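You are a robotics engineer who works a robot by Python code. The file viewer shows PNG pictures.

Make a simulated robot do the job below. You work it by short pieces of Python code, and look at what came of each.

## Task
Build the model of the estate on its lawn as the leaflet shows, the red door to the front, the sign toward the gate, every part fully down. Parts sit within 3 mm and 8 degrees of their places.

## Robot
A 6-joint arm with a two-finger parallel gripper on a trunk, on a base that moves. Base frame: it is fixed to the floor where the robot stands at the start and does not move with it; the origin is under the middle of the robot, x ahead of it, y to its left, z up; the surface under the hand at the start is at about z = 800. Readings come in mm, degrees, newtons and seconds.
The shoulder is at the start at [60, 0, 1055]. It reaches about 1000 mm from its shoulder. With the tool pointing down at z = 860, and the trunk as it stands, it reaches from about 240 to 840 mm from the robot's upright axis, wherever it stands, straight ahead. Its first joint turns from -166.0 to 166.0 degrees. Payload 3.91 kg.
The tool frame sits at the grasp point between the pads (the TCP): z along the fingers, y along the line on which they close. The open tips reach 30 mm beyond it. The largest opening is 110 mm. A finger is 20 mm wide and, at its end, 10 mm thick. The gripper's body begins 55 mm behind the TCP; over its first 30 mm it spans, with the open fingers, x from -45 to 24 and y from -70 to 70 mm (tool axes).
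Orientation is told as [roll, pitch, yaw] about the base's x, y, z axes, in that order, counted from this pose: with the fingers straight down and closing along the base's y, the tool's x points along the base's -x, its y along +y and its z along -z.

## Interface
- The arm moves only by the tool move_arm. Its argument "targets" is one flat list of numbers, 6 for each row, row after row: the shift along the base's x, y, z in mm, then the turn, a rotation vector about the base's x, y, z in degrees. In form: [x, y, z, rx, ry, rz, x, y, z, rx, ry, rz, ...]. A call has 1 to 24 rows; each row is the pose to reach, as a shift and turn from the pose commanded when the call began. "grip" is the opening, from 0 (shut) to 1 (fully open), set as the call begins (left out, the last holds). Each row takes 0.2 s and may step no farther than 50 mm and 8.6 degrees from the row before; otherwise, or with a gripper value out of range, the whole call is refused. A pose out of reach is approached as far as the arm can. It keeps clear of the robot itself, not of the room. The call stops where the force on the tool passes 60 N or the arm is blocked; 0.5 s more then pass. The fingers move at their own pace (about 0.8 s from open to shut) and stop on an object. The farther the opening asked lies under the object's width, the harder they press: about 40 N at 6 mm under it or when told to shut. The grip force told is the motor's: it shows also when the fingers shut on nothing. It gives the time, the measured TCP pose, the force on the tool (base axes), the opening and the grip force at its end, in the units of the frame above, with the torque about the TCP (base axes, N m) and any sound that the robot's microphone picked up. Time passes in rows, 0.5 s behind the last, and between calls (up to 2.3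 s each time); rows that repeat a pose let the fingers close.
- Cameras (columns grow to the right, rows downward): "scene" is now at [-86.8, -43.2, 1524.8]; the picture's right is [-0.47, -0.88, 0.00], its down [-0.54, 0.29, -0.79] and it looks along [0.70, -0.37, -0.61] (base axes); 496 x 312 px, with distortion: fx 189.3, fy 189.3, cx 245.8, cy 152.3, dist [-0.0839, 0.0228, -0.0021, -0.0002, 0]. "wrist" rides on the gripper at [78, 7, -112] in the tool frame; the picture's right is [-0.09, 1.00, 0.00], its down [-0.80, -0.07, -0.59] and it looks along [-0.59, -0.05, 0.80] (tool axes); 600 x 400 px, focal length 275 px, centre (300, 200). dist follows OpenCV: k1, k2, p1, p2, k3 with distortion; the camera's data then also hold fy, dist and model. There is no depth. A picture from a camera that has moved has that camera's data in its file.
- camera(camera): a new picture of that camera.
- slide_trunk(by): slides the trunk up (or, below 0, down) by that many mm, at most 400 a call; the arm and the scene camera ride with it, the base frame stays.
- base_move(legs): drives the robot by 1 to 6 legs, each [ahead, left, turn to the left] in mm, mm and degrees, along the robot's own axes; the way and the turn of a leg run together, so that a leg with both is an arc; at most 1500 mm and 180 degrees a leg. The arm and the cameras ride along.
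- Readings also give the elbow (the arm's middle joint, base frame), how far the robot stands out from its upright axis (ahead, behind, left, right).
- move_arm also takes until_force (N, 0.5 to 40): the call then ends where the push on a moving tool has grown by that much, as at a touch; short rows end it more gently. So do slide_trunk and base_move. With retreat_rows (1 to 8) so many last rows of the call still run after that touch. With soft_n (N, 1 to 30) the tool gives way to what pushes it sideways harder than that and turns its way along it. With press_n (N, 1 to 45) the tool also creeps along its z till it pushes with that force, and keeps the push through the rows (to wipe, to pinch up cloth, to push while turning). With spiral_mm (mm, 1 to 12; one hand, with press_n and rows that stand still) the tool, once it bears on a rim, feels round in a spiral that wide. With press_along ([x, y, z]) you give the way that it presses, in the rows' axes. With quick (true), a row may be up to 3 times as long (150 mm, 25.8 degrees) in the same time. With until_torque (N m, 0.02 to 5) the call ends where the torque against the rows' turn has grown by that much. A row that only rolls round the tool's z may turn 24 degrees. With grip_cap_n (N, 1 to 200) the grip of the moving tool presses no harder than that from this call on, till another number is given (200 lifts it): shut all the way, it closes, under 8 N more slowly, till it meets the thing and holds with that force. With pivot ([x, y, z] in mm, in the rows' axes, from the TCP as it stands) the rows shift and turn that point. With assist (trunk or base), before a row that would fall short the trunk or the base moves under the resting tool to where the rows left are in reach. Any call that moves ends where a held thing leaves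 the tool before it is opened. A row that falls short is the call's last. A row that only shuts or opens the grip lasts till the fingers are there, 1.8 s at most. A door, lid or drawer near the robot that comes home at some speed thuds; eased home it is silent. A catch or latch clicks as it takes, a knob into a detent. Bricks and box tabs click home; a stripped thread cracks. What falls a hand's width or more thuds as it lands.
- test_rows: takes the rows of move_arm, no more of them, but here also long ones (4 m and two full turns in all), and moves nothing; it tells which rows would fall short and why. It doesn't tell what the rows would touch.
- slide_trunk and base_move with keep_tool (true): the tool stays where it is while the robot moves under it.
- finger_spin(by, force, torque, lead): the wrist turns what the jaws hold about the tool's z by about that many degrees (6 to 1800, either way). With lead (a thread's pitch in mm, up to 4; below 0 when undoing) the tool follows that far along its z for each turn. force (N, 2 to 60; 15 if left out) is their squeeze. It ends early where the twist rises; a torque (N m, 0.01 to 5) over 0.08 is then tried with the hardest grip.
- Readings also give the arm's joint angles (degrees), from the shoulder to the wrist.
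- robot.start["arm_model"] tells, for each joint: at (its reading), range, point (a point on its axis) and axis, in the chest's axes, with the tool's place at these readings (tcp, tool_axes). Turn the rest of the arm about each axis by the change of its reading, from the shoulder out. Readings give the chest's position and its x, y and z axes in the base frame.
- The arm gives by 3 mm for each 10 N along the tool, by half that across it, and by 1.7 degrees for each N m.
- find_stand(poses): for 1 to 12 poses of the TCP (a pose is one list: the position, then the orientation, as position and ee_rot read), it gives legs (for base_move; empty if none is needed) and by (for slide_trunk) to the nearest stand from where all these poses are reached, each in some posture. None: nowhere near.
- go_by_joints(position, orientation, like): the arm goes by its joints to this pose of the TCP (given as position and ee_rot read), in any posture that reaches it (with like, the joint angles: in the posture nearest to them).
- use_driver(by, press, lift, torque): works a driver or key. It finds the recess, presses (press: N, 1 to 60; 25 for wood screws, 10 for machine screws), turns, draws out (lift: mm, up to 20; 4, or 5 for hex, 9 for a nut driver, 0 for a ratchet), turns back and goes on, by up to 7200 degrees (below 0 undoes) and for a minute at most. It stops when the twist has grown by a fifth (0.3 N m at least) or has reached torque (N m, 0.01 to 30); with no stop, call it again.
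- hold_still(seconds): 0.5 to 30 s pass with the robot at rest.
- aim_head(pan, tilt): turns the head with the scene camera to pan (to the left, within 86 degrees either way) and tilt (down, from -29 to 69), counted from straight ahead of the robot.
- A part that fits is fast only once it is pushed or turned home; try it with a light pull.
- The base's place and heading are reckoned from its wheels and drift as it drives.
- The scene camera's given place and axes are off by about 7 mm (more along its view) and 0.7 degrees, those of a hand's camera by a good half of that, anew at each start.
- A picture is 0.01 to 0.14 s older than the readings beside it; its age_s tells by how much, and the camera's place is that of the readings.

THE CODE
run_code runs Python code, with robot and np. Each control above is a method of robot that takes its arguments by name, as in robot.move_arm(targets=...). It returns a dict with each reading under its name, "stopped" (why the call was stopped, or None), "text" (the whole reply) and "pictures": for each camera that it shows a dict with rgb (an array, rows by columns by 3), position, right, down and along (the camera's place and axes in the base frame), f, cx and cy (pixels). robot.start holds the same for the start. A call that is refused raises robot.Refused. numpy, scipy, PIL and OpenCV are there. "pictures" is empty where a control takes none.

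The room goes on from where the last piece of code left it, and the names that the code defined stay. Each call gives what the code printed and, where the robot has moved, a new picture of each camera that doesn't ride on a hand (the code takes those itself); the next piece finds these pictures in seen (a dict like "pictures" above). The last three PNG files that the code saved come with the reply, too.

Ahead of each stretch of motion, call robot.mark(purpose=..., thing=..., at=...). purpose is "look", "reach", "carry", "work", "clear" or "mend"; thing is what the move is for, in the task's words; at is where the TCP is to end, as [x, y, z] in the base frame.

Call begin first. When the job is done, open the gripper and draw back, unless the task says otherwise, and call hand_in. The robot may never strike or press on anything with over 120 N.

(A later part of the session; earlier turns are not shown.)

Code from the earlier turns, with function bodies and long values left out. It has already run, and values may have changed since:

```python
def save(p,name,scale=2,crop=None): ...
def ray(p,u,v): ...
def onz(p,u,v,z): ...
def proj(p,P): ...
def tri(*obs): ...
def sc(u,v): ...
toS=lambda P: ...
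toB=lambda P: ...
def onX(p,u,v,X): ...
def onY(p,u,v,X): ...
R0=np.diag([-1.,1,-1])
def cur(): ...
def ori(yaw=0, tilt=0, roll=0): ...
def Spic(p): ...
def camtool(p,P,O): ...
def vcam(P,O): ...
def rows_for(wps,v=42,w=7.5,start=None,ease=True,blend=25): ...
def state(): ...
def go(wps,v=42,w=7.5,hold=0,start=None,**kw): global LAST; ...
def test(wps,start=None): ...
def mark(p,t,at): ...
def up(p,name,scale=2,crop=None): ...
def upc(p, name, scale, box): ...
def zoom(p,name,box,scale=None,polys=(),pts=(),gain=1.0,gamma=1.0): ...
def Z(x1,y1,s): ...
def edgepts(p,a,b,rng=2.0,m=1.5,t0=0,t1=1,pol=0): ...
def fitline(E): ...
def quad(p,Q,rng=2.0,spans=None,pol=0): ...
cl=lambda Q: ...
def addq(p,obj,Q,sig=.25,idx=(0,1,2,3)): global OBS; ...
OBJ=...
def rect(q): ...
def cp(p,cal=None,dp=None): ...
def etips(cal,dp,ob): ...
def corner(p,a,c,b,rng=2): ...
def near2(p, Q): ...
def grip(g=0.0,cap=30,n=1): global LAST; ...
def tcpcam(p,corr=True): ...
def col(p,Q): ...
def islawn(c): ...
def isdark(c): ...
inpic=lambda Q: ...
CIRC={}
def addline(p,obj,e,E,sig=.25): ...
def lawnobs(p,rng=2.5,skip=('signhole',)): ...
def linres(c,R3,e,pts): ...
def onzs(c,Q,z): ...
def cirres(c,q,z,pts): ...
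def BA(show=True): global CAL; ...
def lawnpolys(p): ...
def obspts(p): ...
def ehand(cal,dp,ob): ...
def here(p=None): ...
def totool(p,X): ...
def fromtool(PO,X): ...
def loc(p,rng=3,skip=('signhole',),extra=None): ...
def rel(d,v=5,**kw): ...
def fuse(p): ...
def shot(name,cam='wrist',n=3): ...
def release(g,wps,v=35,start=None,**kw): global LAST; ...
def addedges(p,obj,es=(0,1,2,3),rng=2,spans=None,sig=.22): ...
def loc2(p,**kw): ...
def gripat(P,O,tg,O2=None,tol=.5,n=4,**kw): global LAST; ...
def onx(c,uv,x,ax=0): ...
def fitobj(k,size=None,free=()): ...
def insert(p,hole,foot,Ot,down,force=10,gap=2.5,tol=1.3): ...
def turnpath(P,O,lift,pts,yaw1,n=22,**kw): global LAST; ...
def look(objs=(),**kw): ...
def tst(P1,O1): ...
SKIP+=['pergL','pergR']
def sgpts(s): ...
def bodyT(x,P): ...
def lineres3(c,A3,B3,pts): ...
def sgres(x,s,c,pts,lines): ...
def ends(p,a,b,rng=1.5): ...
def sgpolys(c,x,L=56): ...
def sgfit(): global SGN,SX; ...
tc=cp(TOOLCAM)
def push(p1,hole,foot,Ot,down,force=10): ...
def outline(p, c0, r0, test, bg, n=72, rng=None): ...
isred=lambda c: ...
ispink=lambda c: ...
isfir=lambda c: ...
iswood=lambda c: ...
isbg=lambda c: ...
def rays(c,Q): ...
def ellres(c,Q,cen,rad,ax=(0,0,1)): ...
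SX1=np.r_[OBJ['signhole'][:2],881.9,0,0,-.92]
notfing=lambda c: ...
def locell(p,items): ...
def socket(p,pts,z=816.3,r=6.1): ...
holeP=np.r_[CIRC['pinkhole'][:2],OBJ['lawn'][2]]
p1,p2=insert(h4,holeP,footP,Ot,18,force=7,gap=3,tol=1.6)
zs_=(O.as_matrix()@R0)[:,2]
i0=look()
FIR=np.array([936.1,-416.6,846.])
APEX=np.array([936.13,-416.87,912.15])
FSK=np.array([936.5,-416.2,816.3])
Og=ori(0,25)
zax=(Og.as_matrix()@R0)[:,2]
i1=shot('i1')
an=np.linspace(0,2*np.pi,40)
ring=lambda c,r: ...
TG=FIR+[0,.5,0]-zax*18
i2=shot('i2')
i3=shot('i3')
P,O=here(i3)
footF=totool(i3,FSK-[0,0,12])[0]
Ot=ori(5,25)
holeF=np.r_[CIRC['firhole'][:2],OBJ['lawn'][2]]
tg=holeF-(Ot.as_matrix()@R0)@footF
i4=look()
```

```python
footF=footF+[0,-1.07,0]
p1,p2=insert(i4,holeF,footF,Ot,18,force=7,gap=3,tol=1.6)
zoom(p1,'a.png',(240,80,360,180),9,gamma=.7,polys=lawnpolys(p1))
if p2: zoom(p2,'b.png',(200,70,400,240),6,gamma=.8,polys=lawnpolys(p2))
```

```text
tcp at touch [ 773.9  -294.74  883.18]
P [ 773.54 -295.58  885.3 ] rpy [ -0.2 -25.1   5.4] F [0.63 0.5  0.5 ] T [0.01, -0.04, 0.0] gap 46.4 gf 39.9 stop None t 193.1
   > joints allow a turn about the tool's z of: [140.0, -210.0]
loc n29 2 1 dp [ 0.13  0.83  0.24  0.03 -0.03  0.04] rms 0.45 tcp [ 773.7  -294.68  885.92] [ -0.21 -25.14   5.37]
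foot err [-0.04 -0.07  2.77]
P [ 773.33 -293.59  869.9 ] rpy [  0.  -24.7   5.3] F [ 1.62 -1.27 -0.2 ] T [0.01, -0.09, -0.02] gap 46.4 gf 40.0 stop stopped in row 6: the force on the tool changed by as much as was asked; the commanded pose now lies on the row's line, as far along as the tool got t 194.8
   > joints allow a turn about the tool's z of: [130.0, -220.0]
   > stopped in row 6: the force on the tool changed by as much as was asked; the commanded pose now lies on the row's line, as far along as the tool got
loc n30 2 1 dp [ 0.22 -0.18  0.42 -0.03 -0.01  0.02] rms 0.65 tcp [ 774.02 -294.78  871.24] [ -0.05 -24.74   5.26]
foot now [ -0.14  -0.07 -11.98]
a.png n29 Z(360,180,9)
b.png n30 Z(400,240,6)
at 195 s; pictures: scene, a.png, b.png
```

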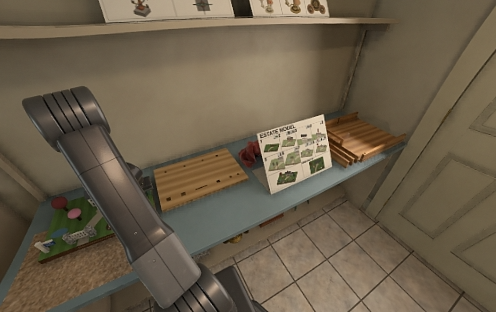

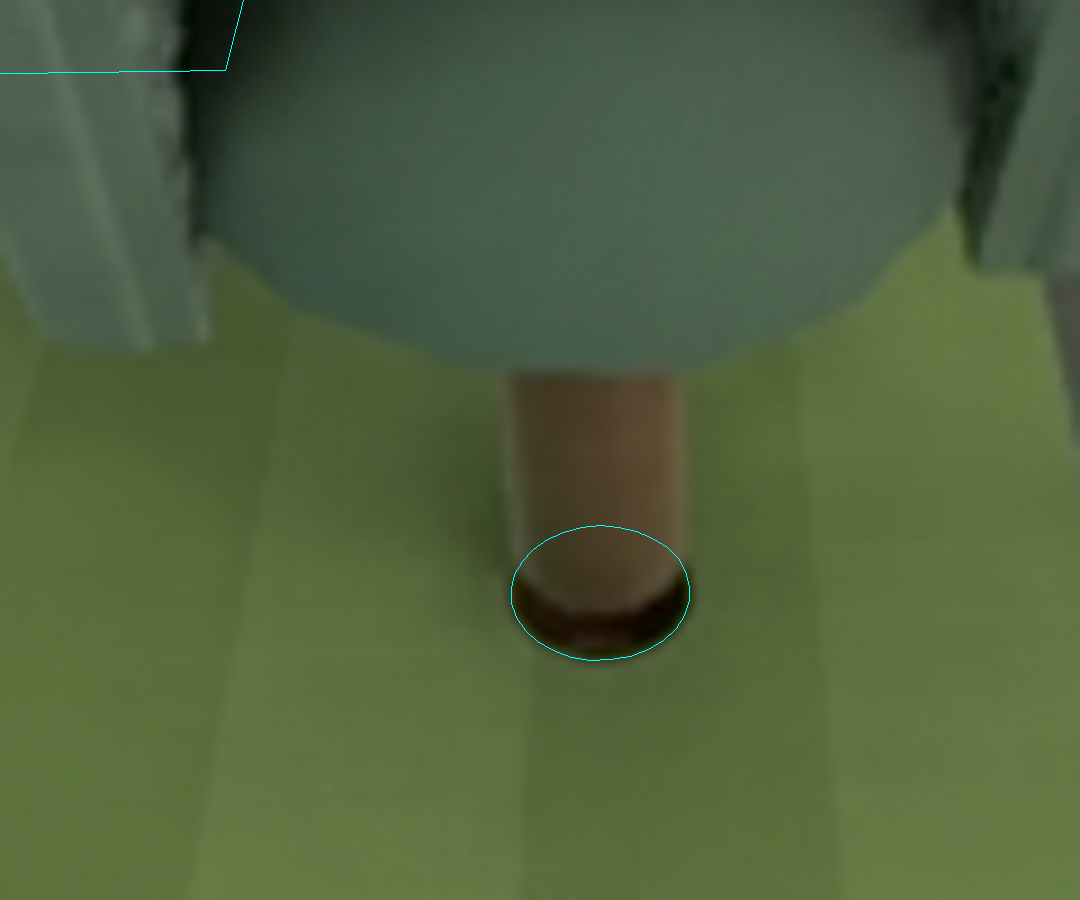

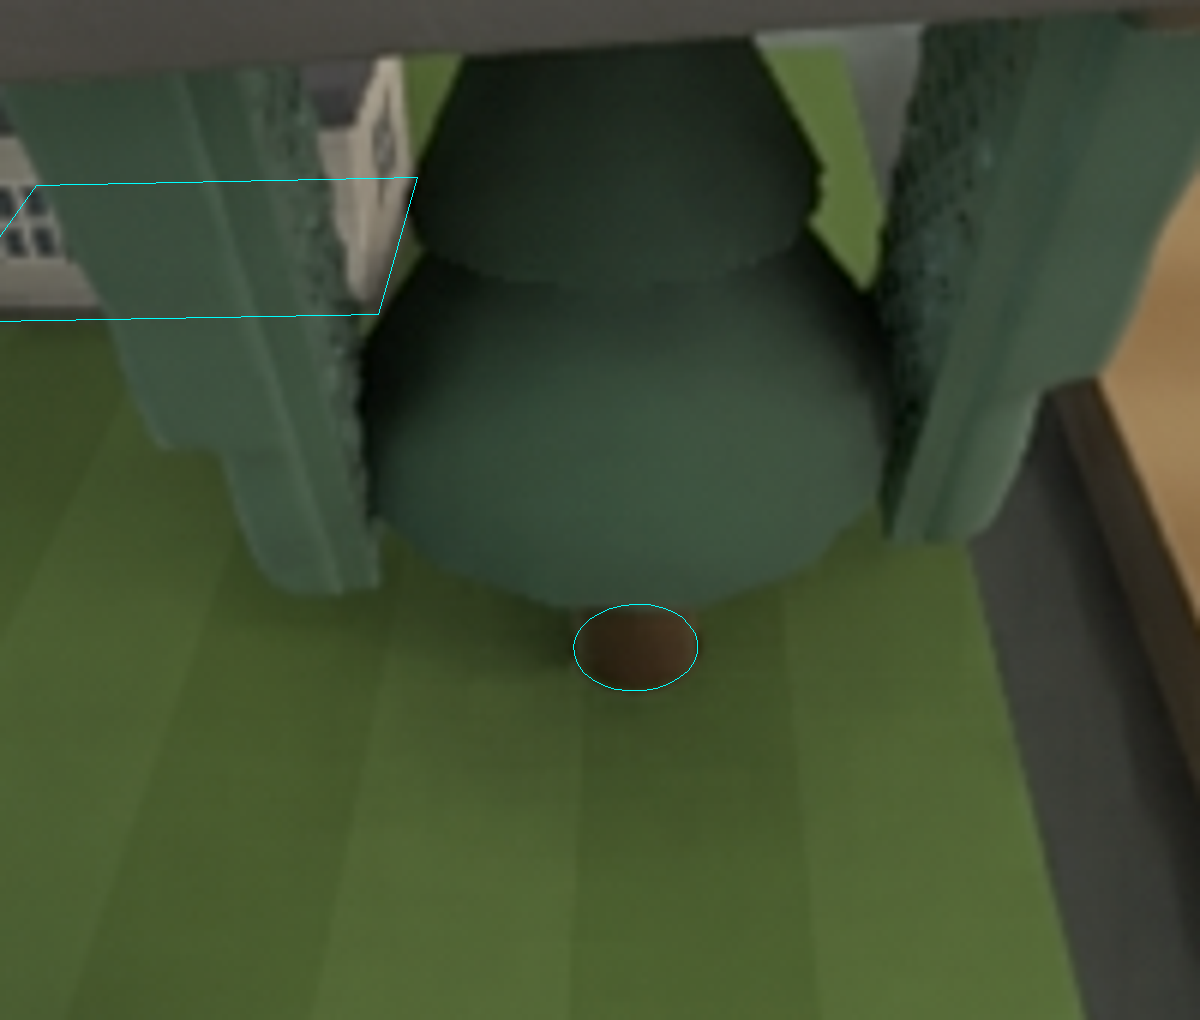

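```python
SKIP.append('firhole')
P,O=here(p2); zs_=(O.as_matrix()@R0)[:,2]
mark('clear','the finished estate model',(590,-135,1010))
release(110,[(P-zs_*70,None),((590,-135,1010),ori(3,28))],v=42,start=(P,O))
z0=look()
zoom(z0,'a.png',(40,0,560,250),3)
sF=shot('sF','scene'); save(sF,'s.png',3)
```

```text
P [ 589.01 -136.52 1010.3 ] rpy [  0.1 -27.9   2.6] F [-0.01  0.71 -0.3 ] T [-0.02, 0.01, 0.0] gap 109.9 gf 0.0 stop None t 198.0
   > joints allow a turn about the tool's z of: [90.0, -250.0]
loc n31 4 0 dp [-0.17  0.19 -0.34  0.    0.04  0.06] rms 0.34 tcp [ 589.14 -136.18 1009.54] [  0.16 -27.9    2.65]
a.png n31 Z(560,250,3)
at 198 s; pictures: scene, a.png, s.png
```

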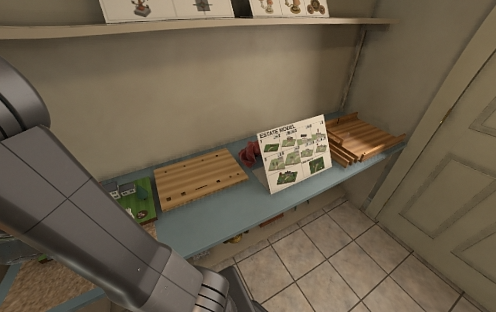

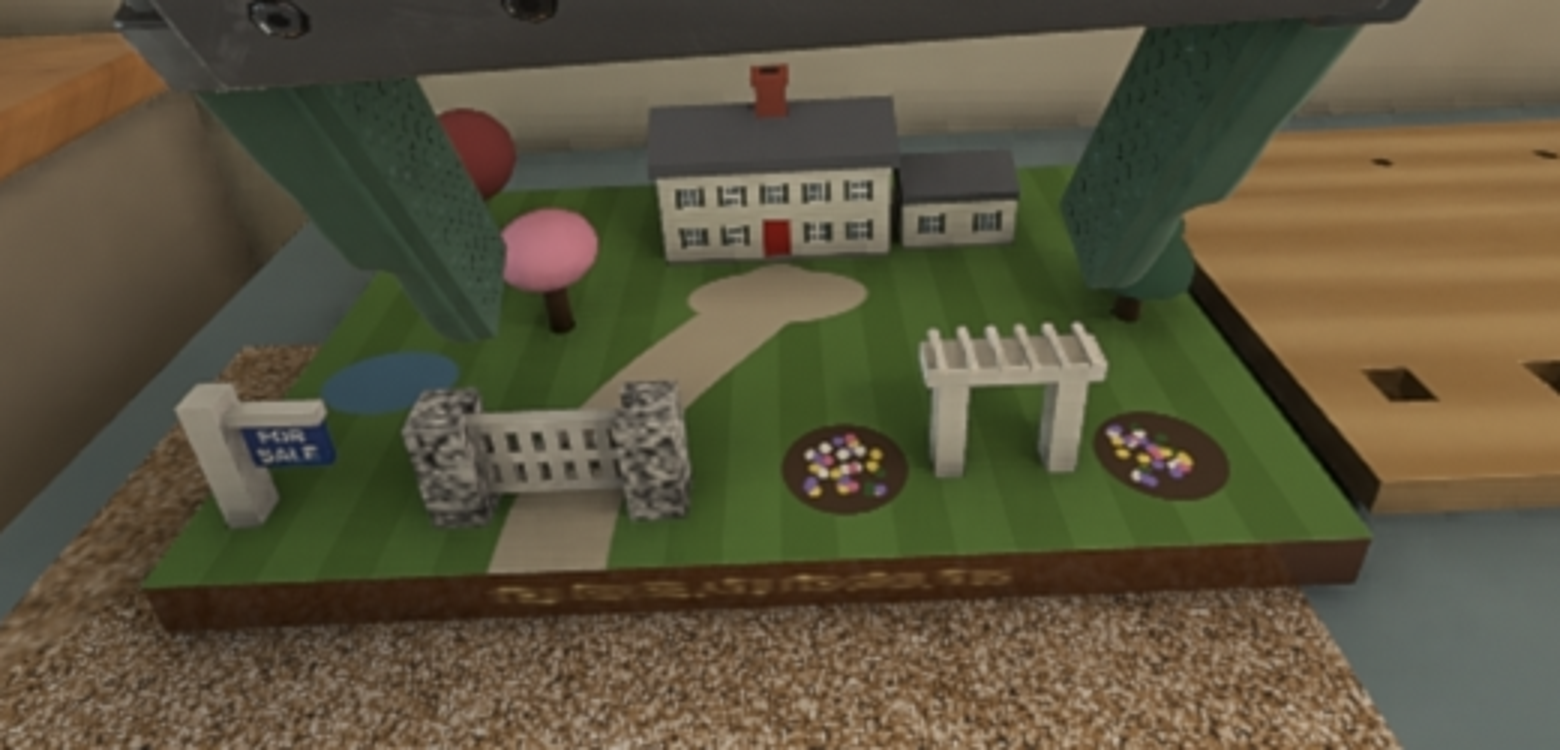

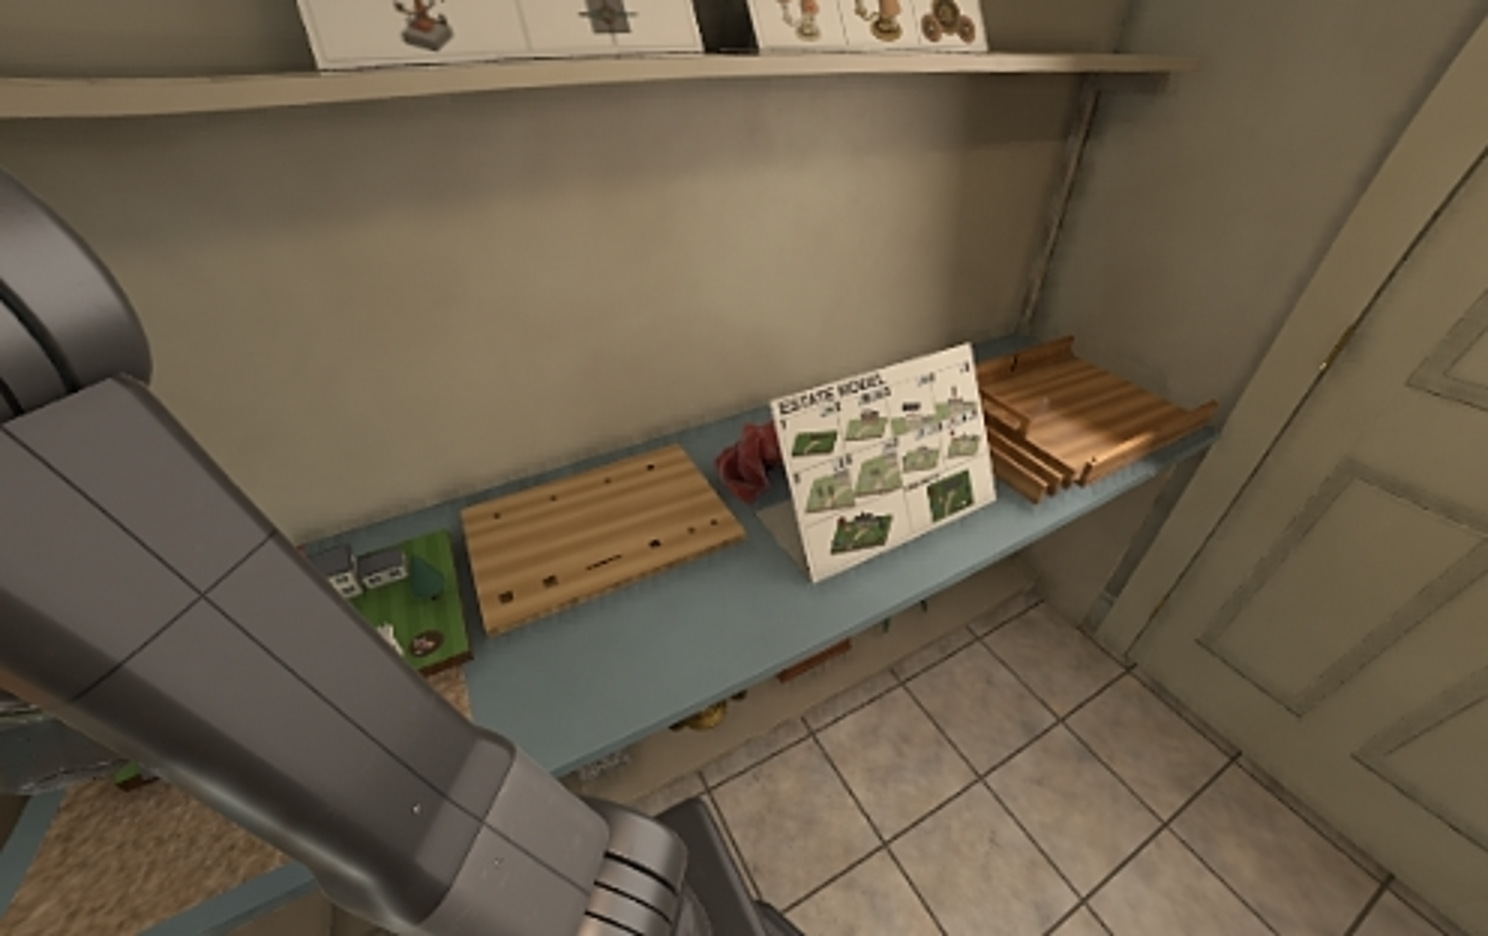

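```python
c=cp(z0)
OBJ['gate1']=np.array([691.7,-47.3,864.5,-1.1,5,60])
zoom(z0,'a.png',(320,65,510,130),8,polys=sgpolys(c,SX1,57)+[cl(proj(c,rect(OBJ[k]))) for k in('pA1','pB1','gate1')])
r1=OBJ['roof1'].copy(); r1[2]=878.7; r2=r1.copy(); r2[2]=884.7
w_=np.array([868.7,-229.6,861.6-816.3+824.8-12,-.92,44.1,61.5])
zoom(z0,'b.png',(210,155,350,235),11,polys=[cl(proj(c,rect(r))) for r in (r1,r2,w_,OBJ['pot1'])])
zoom(z0,'c.png',(440,65,510,130),15)
```

```text
a.png n31 Z(510,130,8)
b.png n31 Z(350,235,11)
c.png n31 Z(510,130,15)
at 198 s; pictures: a.png, b.png, c.png
```

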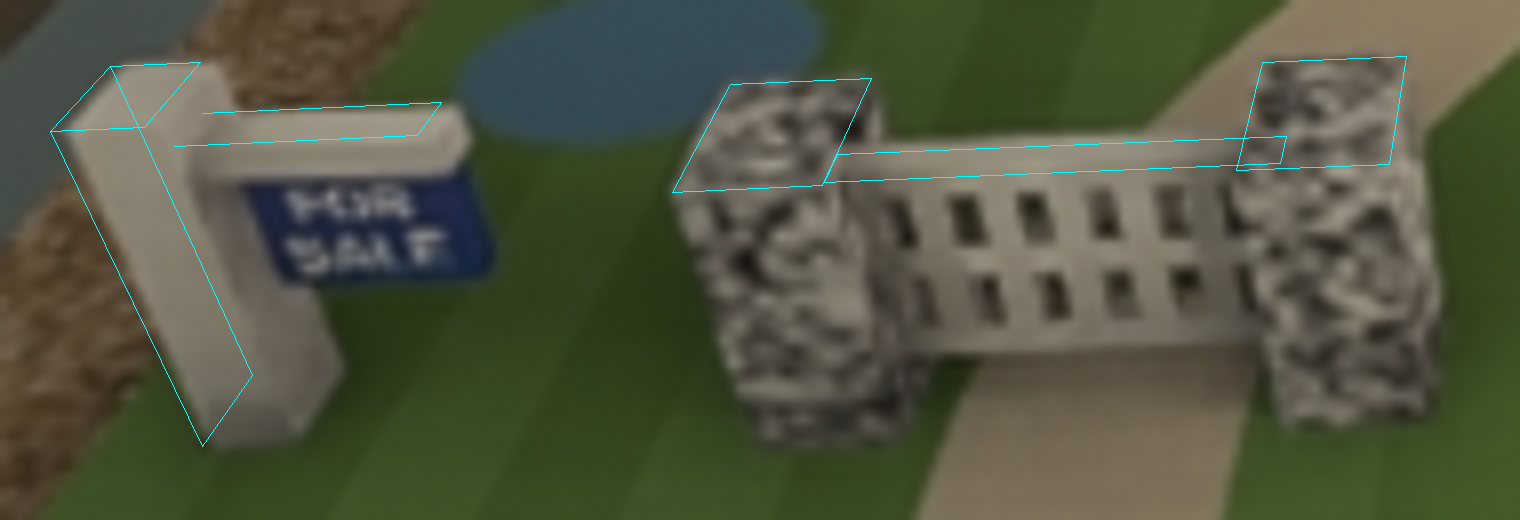

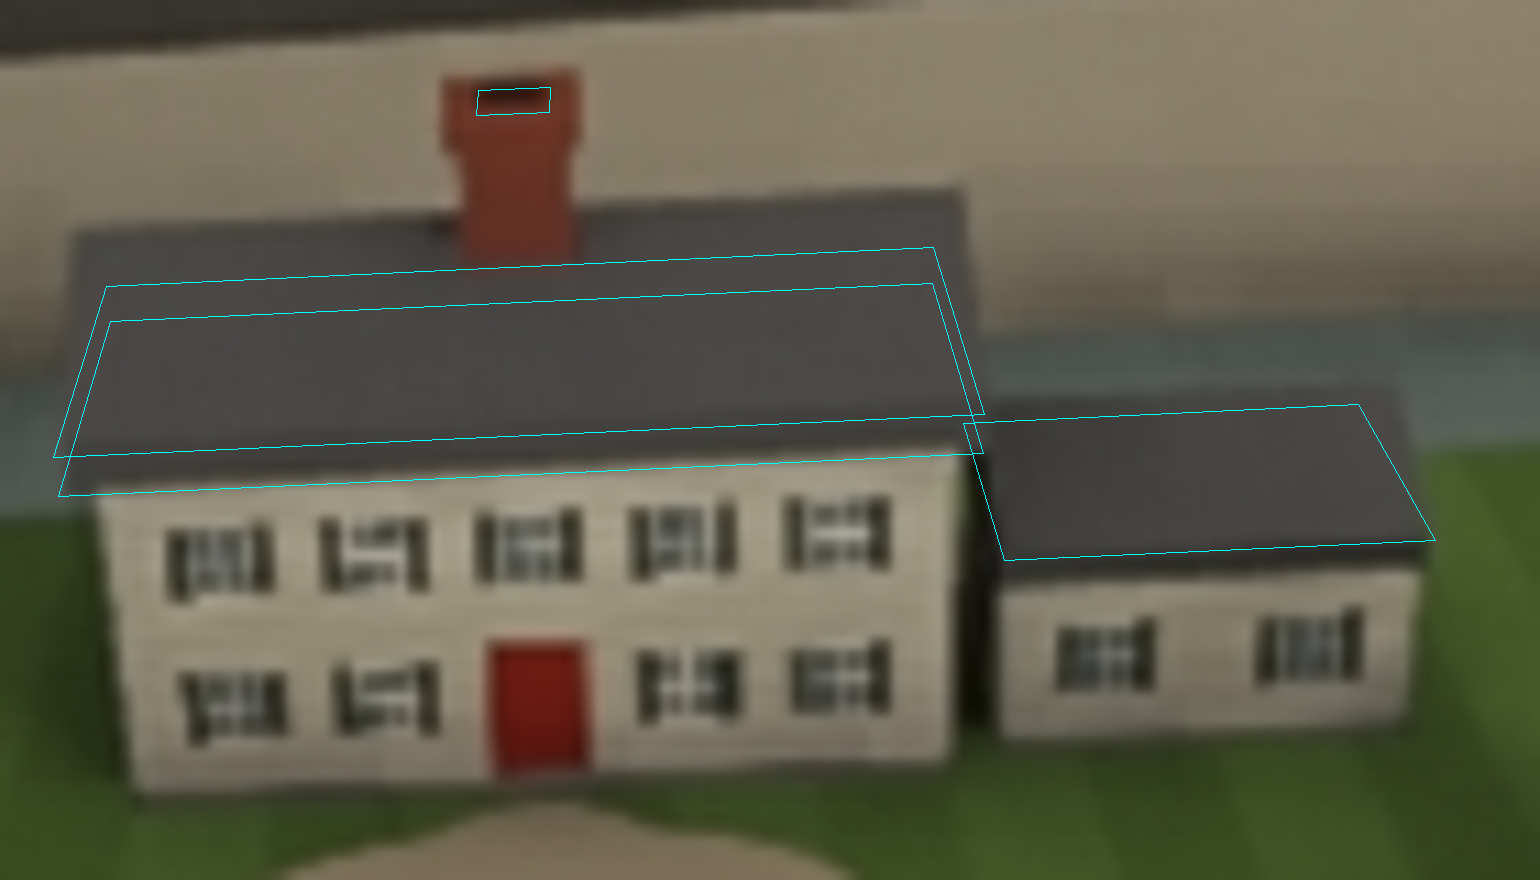

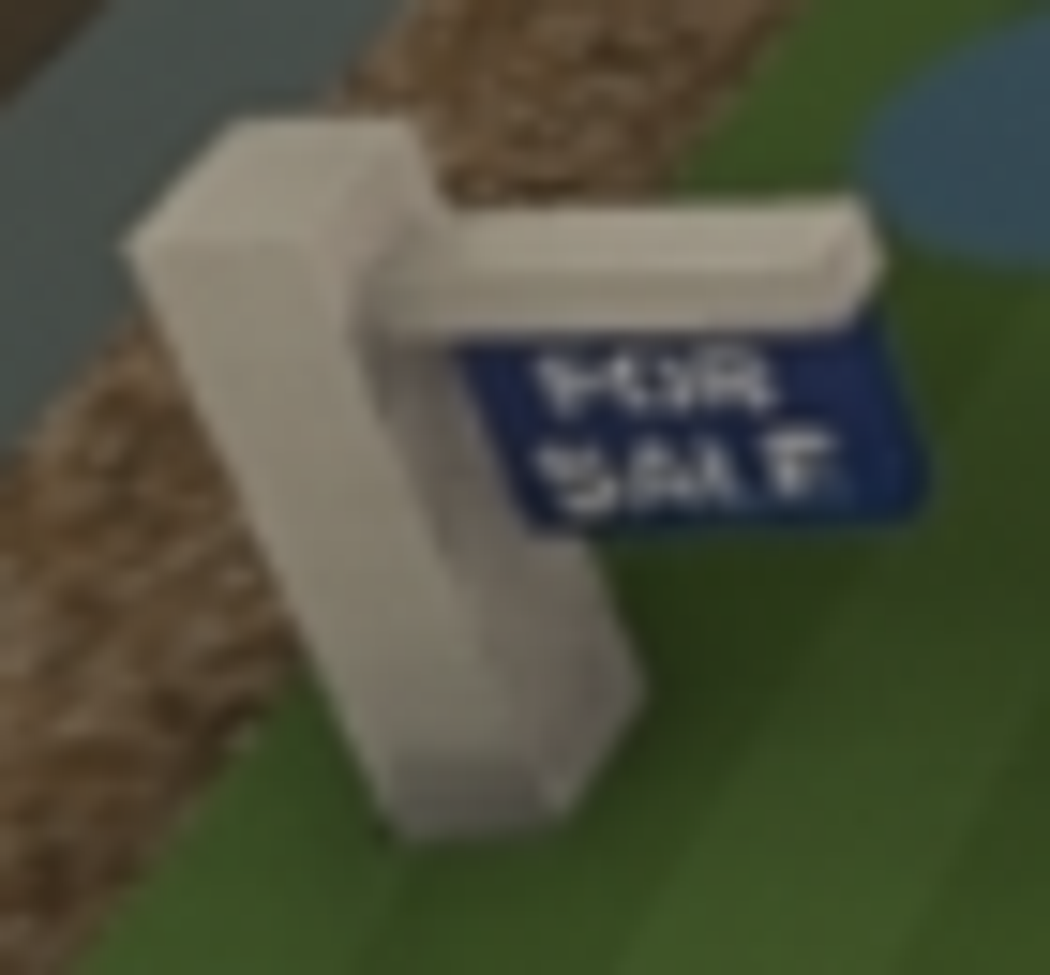

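Request:
hand_in()

```text
Handed in.
```

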